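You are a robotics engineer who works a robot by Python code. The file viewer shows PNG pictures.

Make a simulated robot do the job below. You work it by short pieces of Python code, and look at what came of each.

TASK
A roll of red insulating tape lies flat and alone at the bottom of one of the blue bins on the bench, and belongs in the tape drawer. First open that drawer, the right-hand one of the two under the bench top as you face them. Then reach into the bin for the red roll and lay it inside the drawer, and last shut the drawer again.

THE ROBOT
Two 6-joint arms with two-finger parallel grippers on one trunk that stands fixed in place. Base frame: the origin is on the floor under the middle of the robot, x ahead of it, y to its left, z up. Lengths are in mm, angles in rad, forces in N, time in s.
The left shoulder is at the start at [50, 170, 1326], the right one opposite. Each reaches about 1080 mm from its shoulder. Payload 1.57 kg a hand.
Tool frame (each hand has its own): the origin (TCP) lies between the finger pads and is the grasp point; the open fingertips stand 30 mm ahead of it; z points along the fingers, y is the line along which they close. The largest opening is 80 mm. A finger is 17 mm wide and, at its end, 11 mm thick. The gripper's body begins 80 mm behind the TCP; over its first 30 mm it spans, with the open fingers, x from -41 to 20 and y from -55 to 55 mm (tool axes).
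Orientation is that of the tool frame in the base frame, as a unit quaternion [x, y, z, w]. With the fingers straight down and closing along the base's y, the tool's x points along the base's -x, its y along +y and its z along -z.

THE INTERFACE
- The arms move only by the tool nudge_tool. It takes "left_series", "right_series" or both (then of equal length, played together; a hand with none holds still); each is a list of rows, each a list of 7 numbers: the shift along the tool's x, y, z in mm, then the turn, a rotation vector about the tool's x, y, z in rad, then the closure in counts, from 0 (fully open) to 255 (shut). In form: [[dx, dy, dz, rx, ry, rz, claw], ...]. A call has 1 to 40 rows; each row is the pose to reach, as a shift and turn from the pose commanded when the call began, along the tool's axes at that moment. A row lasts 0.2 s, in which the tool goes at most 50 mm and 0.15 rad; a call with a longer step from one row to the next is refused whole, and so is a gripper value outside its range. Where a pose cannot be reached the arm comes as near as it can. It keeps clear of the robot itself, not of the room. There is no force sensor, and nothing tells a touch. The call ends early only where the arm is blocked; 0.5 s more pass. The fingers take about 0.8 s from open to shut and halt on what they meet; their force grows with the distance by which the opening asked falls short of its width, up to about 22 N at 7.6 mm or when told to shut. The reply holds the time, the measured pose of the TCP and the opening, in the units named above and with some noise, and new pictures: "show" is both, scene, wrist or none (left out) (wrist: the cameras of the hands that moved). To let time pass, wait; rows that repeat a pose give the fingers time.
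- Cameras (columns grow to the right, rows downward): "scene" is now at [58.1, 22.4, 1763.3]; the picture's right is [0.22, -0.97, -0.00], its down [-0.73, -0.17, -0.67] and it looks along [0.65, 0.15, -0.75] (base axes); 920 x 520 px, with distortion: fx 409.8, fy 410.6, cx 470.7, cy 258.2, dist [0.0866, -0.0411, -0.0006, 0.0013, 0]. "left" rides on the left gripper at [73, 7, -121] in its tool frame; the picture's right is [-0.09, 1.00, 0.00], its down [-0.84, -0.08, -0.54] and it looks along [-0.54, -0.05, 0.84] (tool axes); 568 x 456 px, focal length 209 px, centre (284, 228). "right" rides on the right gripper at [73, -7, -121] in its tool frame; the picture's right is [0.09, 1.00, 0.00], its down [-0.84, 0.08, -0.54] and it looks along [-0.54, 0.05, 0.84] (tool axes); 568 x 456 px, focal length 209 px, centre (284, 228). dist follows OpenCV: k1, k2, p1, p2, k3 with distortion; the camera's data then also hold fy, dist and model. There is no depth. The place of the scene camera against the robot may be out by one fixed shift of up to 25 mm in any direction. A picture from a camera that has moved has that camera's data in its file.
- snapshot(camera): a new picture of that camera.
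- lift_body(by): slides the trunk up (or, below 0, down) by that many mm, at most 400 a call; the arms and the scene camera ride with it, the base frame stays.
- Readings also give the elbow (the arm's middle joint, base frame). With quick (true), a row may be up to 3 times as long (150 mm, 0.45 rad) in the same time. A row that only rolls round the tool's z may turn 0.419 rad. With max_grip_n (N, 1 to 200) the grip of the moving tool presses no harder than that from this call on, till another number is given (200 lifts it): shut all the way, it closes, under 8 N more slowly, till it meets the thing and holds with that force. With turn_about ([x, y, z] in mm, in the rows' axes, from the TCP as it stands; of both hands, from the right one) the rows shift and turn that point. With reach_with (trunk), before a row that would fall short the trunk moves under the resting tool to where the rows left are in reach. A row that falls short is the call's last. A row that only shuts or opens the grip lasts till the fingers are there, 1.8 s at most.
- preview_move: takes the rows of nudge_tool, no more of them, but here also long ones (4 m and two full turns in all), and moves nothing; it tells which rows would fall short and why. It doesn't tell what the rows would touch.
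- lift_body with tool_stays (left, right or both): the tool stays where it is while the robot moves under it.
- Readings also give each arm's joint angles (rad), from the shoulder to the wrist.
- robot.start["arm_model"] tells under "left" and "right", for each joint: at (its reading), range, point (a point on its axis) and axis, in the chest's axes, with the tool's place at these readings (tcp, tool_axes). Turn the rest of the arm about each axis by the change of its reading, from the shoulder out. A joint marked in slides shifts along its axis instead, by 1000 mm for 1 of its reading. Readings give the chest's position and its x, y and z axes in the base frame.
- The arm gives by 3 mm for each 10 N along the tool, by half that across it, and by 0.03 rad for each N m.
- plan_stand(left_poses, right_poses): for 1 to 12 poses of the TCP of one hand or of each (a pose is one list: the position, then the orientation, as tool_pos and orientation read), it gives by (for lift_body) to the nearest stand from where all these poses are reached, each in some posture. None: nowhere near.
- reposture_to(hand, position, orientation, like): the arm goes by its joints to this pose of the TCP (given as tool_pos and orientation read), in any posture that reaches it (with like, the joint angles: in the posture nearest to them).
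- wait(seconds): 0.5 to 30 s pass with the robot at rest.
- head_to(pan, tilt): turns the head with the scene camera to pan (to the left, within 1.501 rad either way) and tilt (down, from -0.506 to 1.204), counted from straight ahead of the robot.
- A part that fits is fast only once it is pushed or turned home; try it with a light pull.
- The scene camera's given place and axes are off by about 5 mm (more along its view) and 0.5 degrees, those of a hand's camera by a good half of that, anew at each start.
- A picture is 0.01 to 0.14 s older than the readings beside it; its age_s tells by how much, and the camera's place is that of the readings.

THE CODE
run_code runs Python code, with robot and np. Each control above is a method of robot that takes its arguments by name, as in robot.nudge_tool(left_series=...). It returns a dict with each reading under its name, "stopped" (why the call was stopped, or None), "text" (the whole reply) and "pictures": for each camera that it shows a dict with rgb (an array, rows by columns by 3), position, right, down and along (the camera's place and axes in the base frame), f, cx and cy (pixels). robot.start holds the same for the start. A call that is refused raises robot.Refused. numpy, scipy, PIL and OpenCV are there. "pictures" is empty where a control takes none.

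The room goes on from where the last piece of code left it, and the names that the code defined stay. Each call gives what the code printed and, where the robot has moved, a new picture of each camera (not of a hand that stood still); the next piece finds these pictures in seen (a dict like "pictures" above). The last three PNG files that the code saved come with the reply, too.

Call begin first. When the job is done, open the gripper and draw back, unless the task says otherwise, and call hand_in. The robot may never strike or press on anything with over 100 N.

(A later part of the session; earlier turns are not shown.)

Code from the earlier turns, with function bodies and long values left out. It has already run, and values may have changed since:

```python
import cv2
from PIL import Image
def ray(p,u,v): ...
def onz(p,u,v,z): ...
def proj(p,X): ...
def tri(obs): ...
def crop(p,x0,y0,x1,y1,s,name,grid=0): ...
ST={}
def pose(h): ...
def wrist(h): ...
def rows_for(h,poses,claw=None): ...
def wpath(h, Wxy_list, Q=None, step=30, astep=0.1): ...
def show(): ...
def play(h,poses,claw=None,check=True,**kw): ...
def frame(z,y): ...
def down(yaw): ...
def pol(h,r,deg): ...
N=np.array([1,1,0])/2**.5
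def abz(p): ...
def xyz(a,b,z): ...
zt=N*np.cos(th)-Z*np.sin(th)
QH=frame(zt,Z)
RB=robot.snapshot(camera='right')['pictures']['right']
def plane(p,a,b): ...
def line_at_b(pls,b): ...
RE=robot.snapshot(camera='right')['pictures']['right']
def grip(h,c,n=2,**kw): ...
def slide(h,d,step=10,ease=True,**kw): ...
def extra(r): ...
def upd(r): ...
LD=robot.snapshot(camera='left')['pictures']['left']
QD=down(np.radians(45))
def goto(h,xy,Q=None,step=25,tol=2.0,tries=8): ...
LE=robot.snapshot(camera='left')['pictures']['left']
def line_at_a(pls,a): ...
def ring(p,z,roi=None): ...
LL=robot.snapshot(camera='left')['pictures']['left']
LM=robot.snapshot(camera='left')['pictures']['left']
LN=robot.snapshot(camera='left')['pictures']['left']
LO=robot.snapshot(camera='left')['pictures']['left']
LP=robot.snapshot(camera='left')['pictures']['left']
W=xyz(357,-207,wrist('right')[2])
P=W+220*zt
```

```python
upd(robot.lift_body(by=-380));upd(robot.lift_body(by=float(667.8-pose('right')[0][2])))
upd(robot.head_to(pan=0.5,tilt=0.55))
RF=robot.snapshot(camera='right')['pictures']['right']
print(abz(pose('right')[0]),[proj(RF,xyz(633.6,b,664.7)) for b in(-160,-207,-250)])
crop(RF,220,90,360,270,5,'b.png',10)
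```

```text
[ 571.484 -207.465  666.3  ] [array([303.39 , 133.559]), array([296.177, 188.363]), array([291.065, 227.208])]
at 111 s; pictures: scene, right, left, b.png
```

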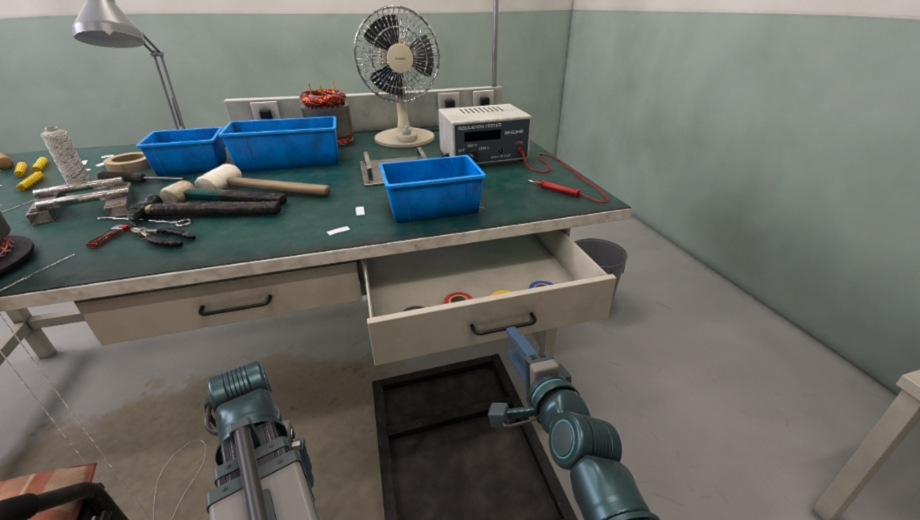

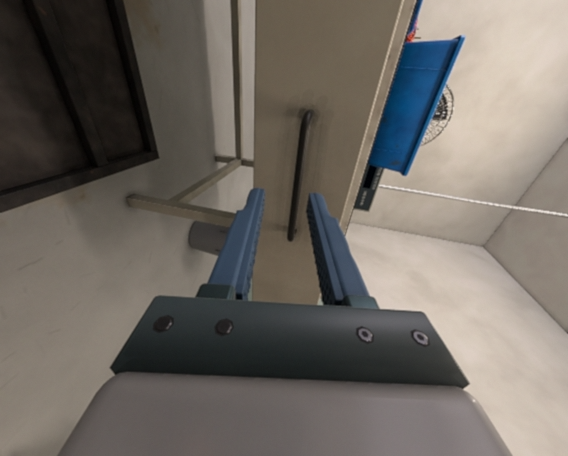

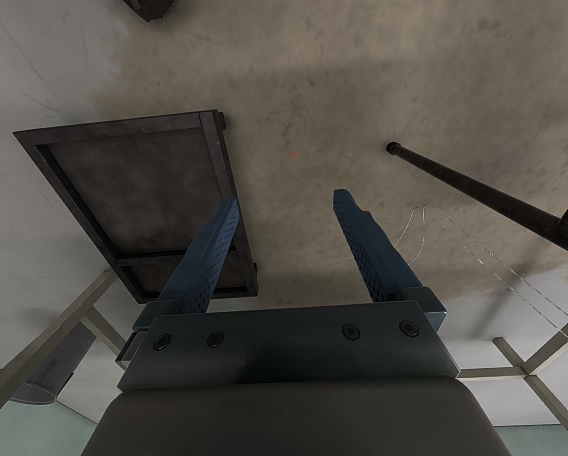

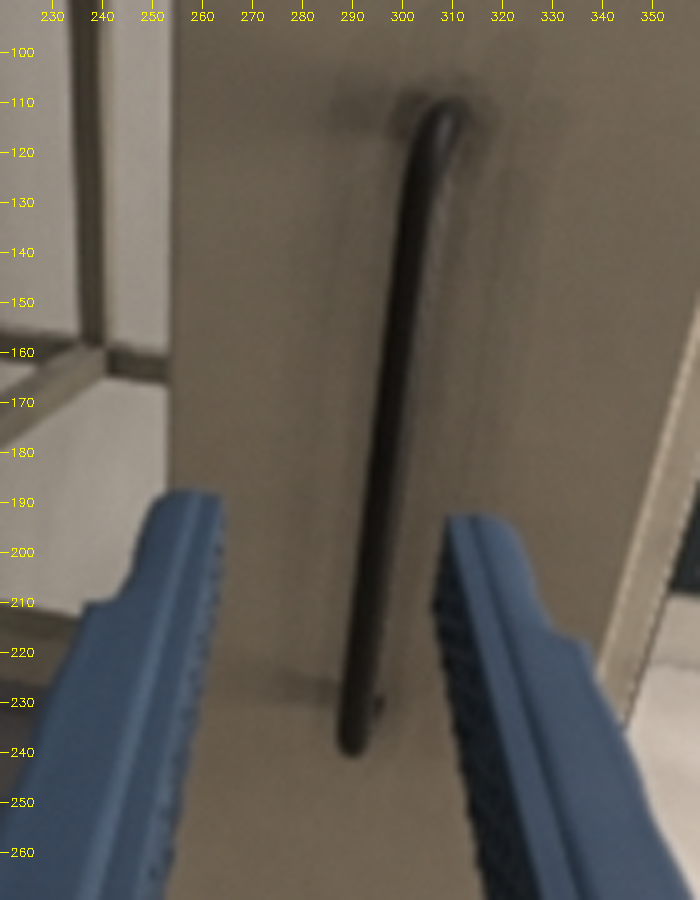

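```python
upd(robot.lift_body(by=1.5))
def to_a(a,step=8,tol=2.5,tries=5):
    for i in range(tries):
        p=abz(pose('right')[0])
        if abs(p[0]-a)<tol: break
        r=slide('right',xyz(a-p[0],-207.3-p[1] if abs(-207.3-p[1])>1.5 else 0,0),step=step,check=False,show='none')
        if r.get('stopped') or 'out of reach' not in r['text']: break
    print(abz(pose('right')[0]),ST['right_opening'],ST['chest position'],ST['chest axes'][2])
to_a(620)
RG=robot.snapshot(camera='right')['pictures']['right'];crop(RG,220,100,360,280,5,'b.png',10)
r=grip('right',255,3);print(ST['right_opening'])
assert 6<ST['right_opening']<10
to_a(805)
```

```text
[ 622.254 -208.314  669.3  ] 32.5 [0.8, 0.3, 715.0] [0.0005, 0.001, 1.0]
7.8
[ 803.415 -206.475  666.6  ] 7.8 [0.9, 1.7, 714.5] [0.0013, 0.0015, 1.0]
at 121 s; pictures: scene, right, b.png
```

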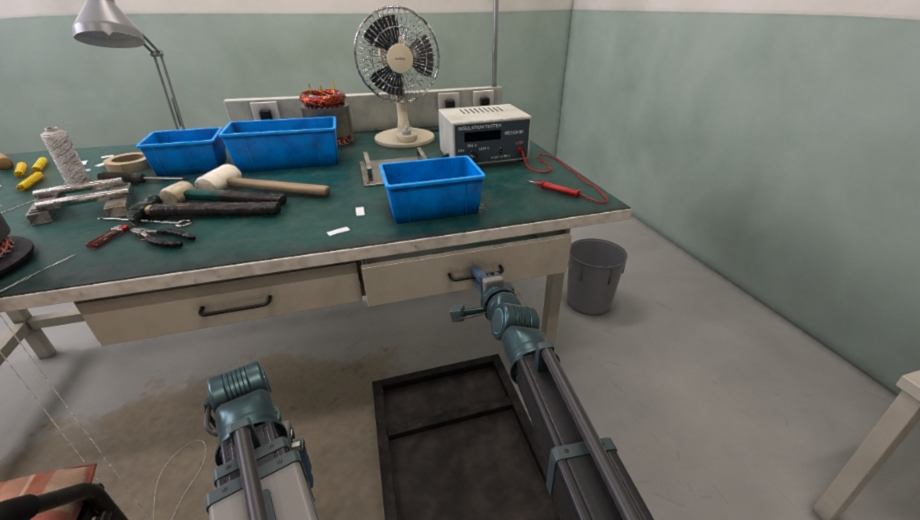

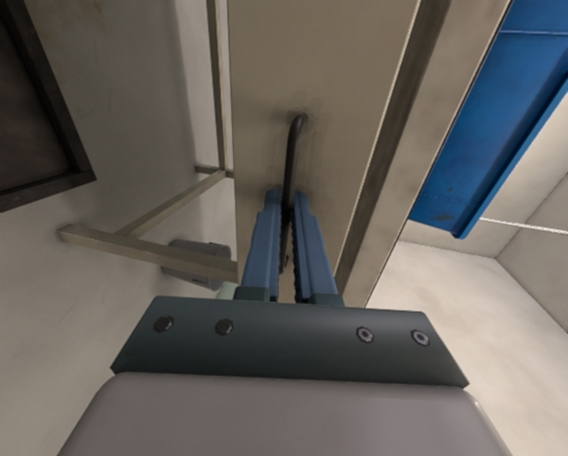

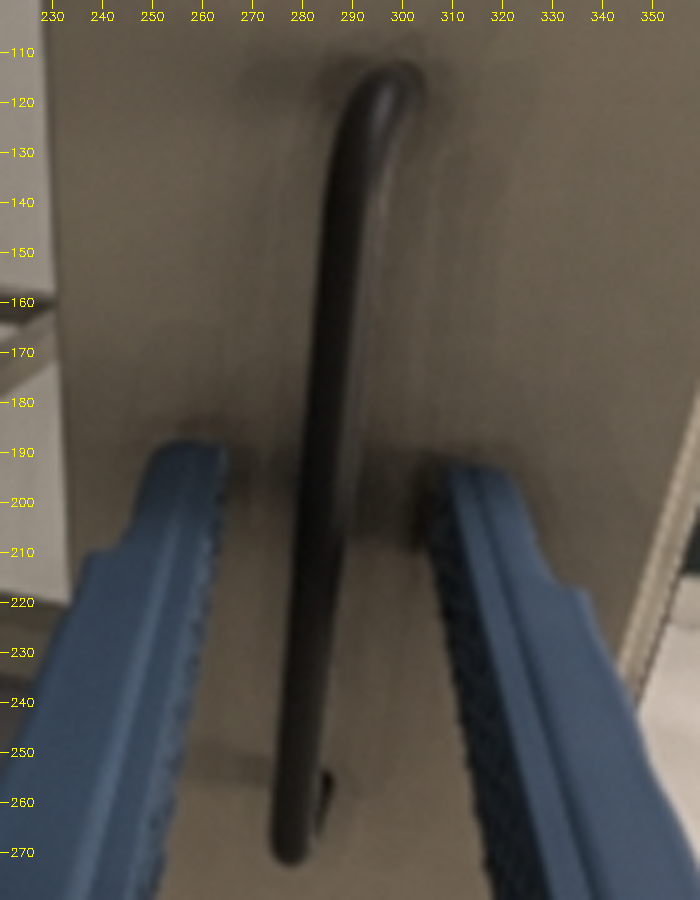

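```python
r=slide('right',28*N,step=3,check=False,show='none');print(abz(pose('right')[0]),ST['chest position'],ST['chest axes'][2],ST['right_joint angles'])
RH=robot.snapshot(camera='right')['pictures']['right']
a=np.concatenate([RE['rgb'][60:300,200:480],RH['rgb'][60:300,200:480]],1)
Image.fromarray(cv2.resize(a,None,fx=2.2,fy=2.2,interpolation=cv2.INTER_CUBIC)).save('a.png')
S8=robot.snapshot(camera='scene')['pictures']['scene'];crop(S8,300,210,600,340,4,'b.png',20)
```

```text
[ 830.214 -207.819  667.   ] [0.8, 1.5, 714.5] [0.0012, 0.0013, 1.0] [-0.712, 0.0, 0.157, 0.143, 0.309, -0.225, 1.251]
at 123 s; pictures: scene, right, a.png, b.png
```

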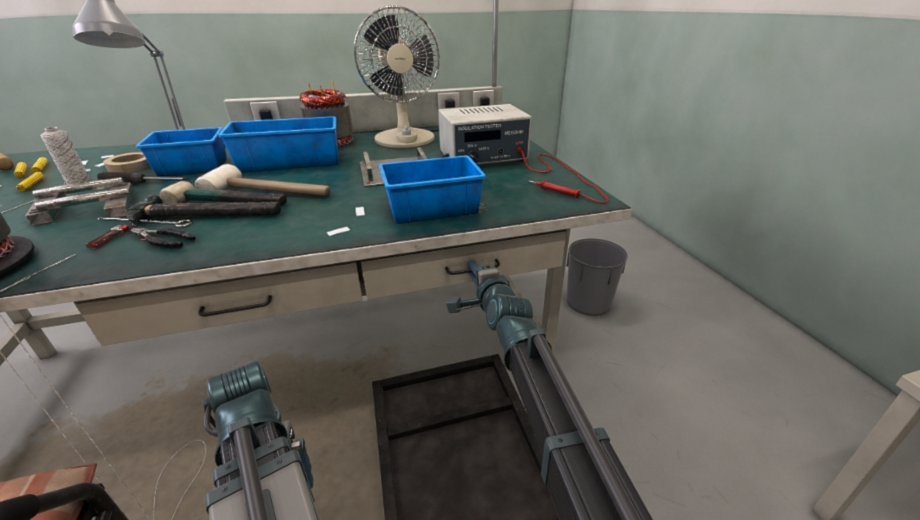

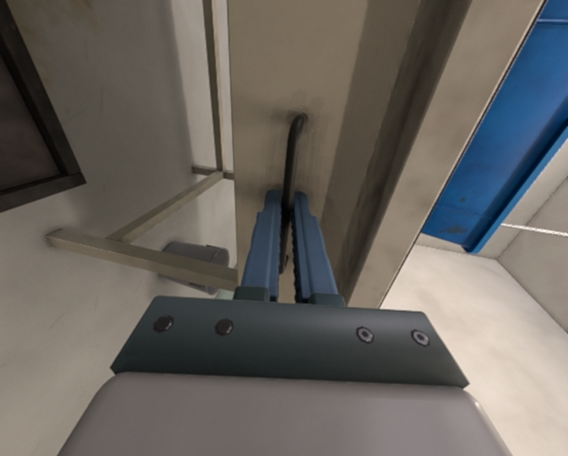

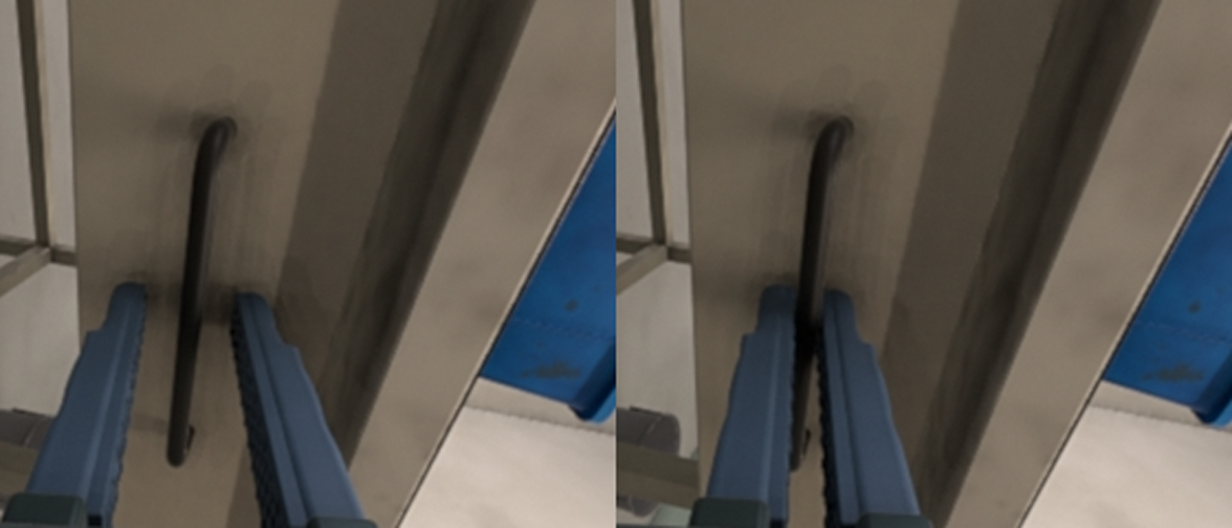

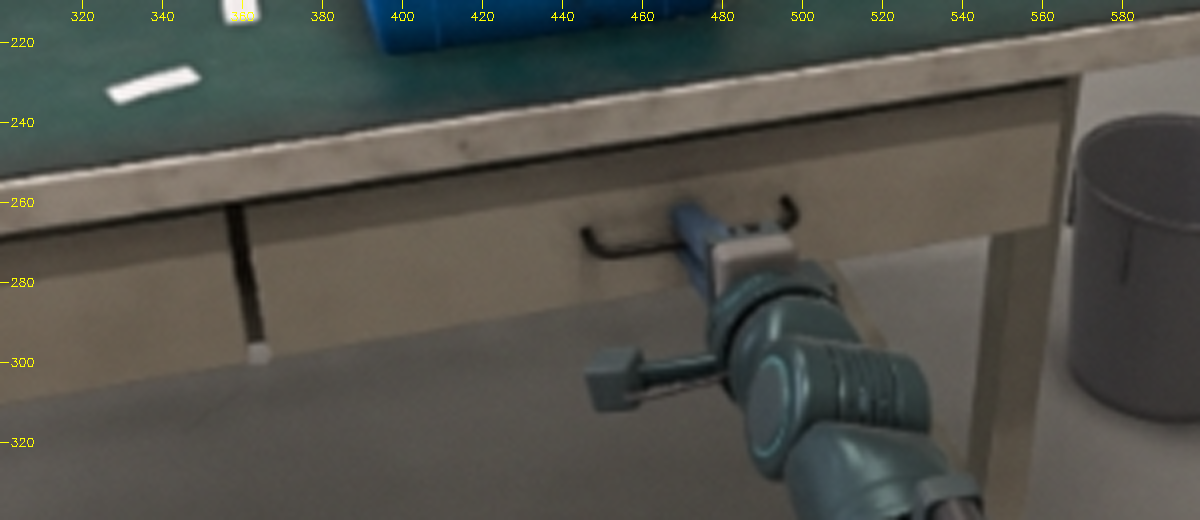

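```python
r=grip('right',150,3)
to_a(666,step=12)
r=grip('right',0,2);r=grip('left',0,2,max_grip_n=200)
upd(robot.wait(seconds=2))
RI=robot.snapshot(camera='right')['pictures']['right']
a=np.concatenate([RB['rgb'][40:300,220:440],RI['rgb'][40:300,220:440]],1)
Image.fromarray(cv2.resize(a,None,fx=2.5,fy=2.5,interpolation=cv2.INTER_CUBIC)).save('a.png')
S9=robot.snapshot(camera='scene')['pictures']['scene'];crop(S9,180,210,600,350,3,'b.png',20)
show()
```

```text
[ 669.984 -208.667  669.5  ] 32.7 [0.4, 1.4, 714.5] [0.0006, 0.0011, 1.0]
left [252.4, 551.2, 493.4] [-0.382, 0.924, -0.001, 0.0] open 80.0 j [1.084, 0.0, 0.012, 0.019, -0.002, -1.571, -0.3] W [252.232 551.607 713.4  ]
right [619.1, 326.5, 668.7] [0.299, 0.718, 0.581, 0.241] open 80.0 j [-0.689, 0.0, 0.077, 0.063, 0.412, -0.227, 1.152] W [466.613 174.742 714.716]
chest [0.4, 1.4, 714.5] t 132.9
at 133 s; pictures: scene, right, left, a.png, b.png
```

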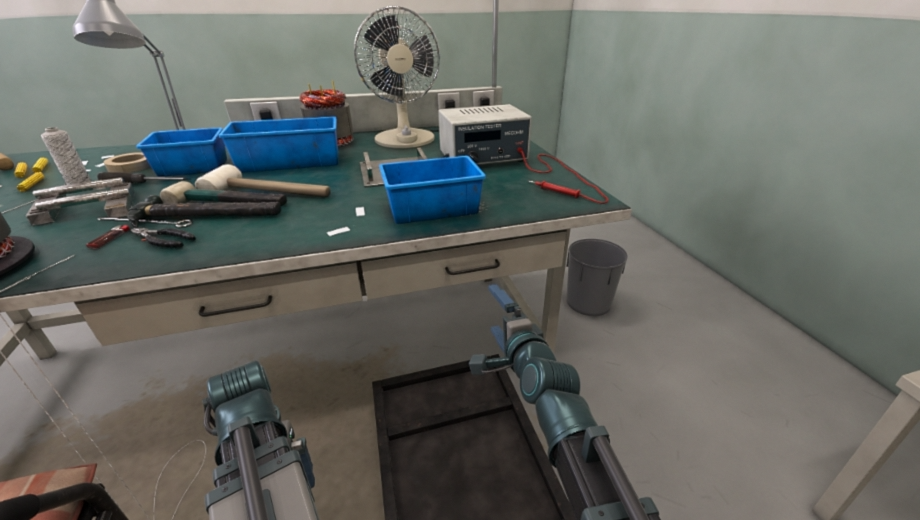

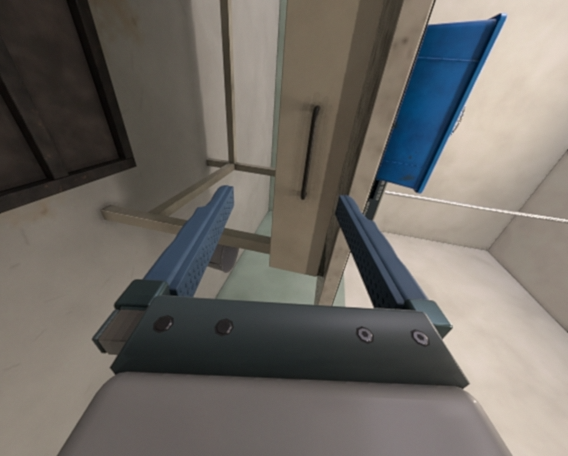

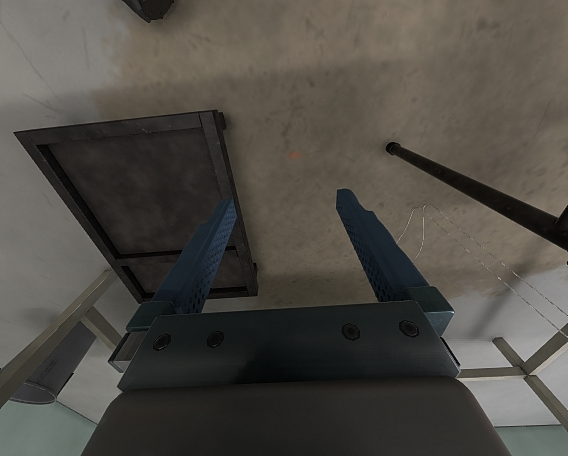

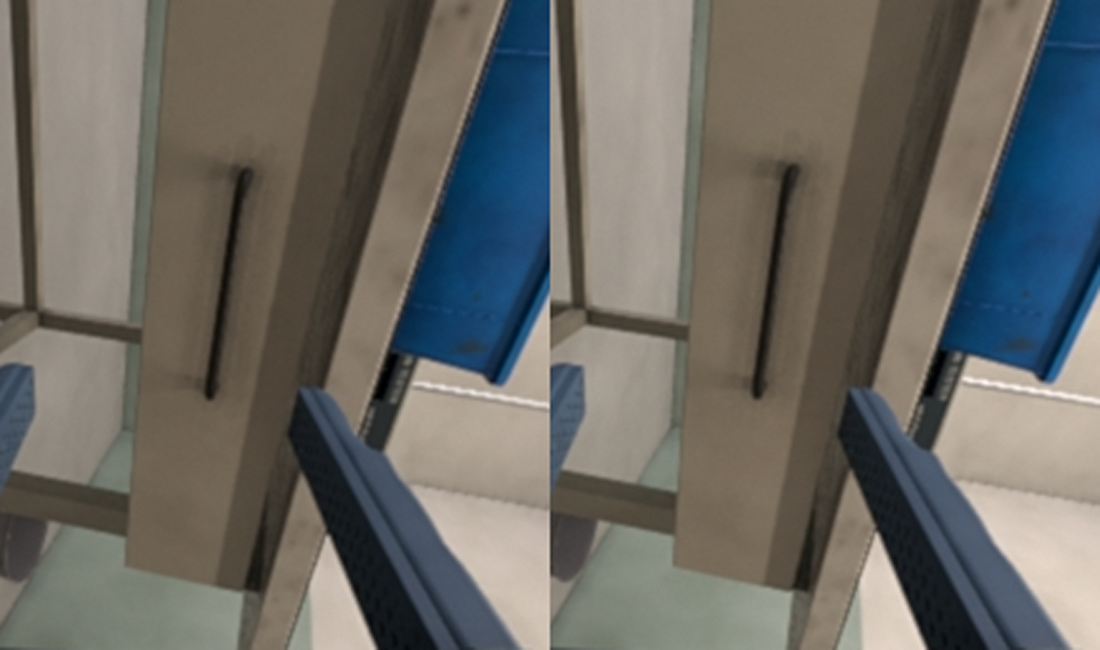

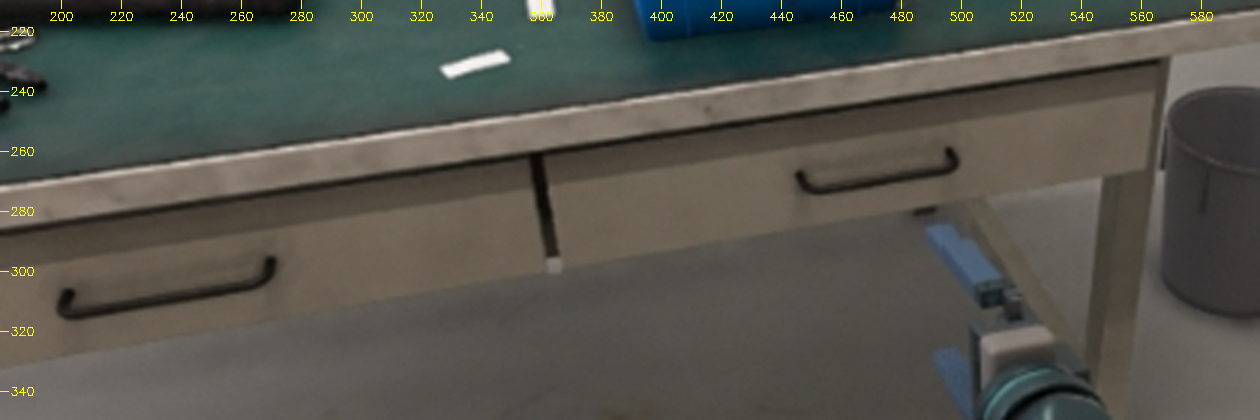

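Request:
hand_in()

```text
Handed in.
```

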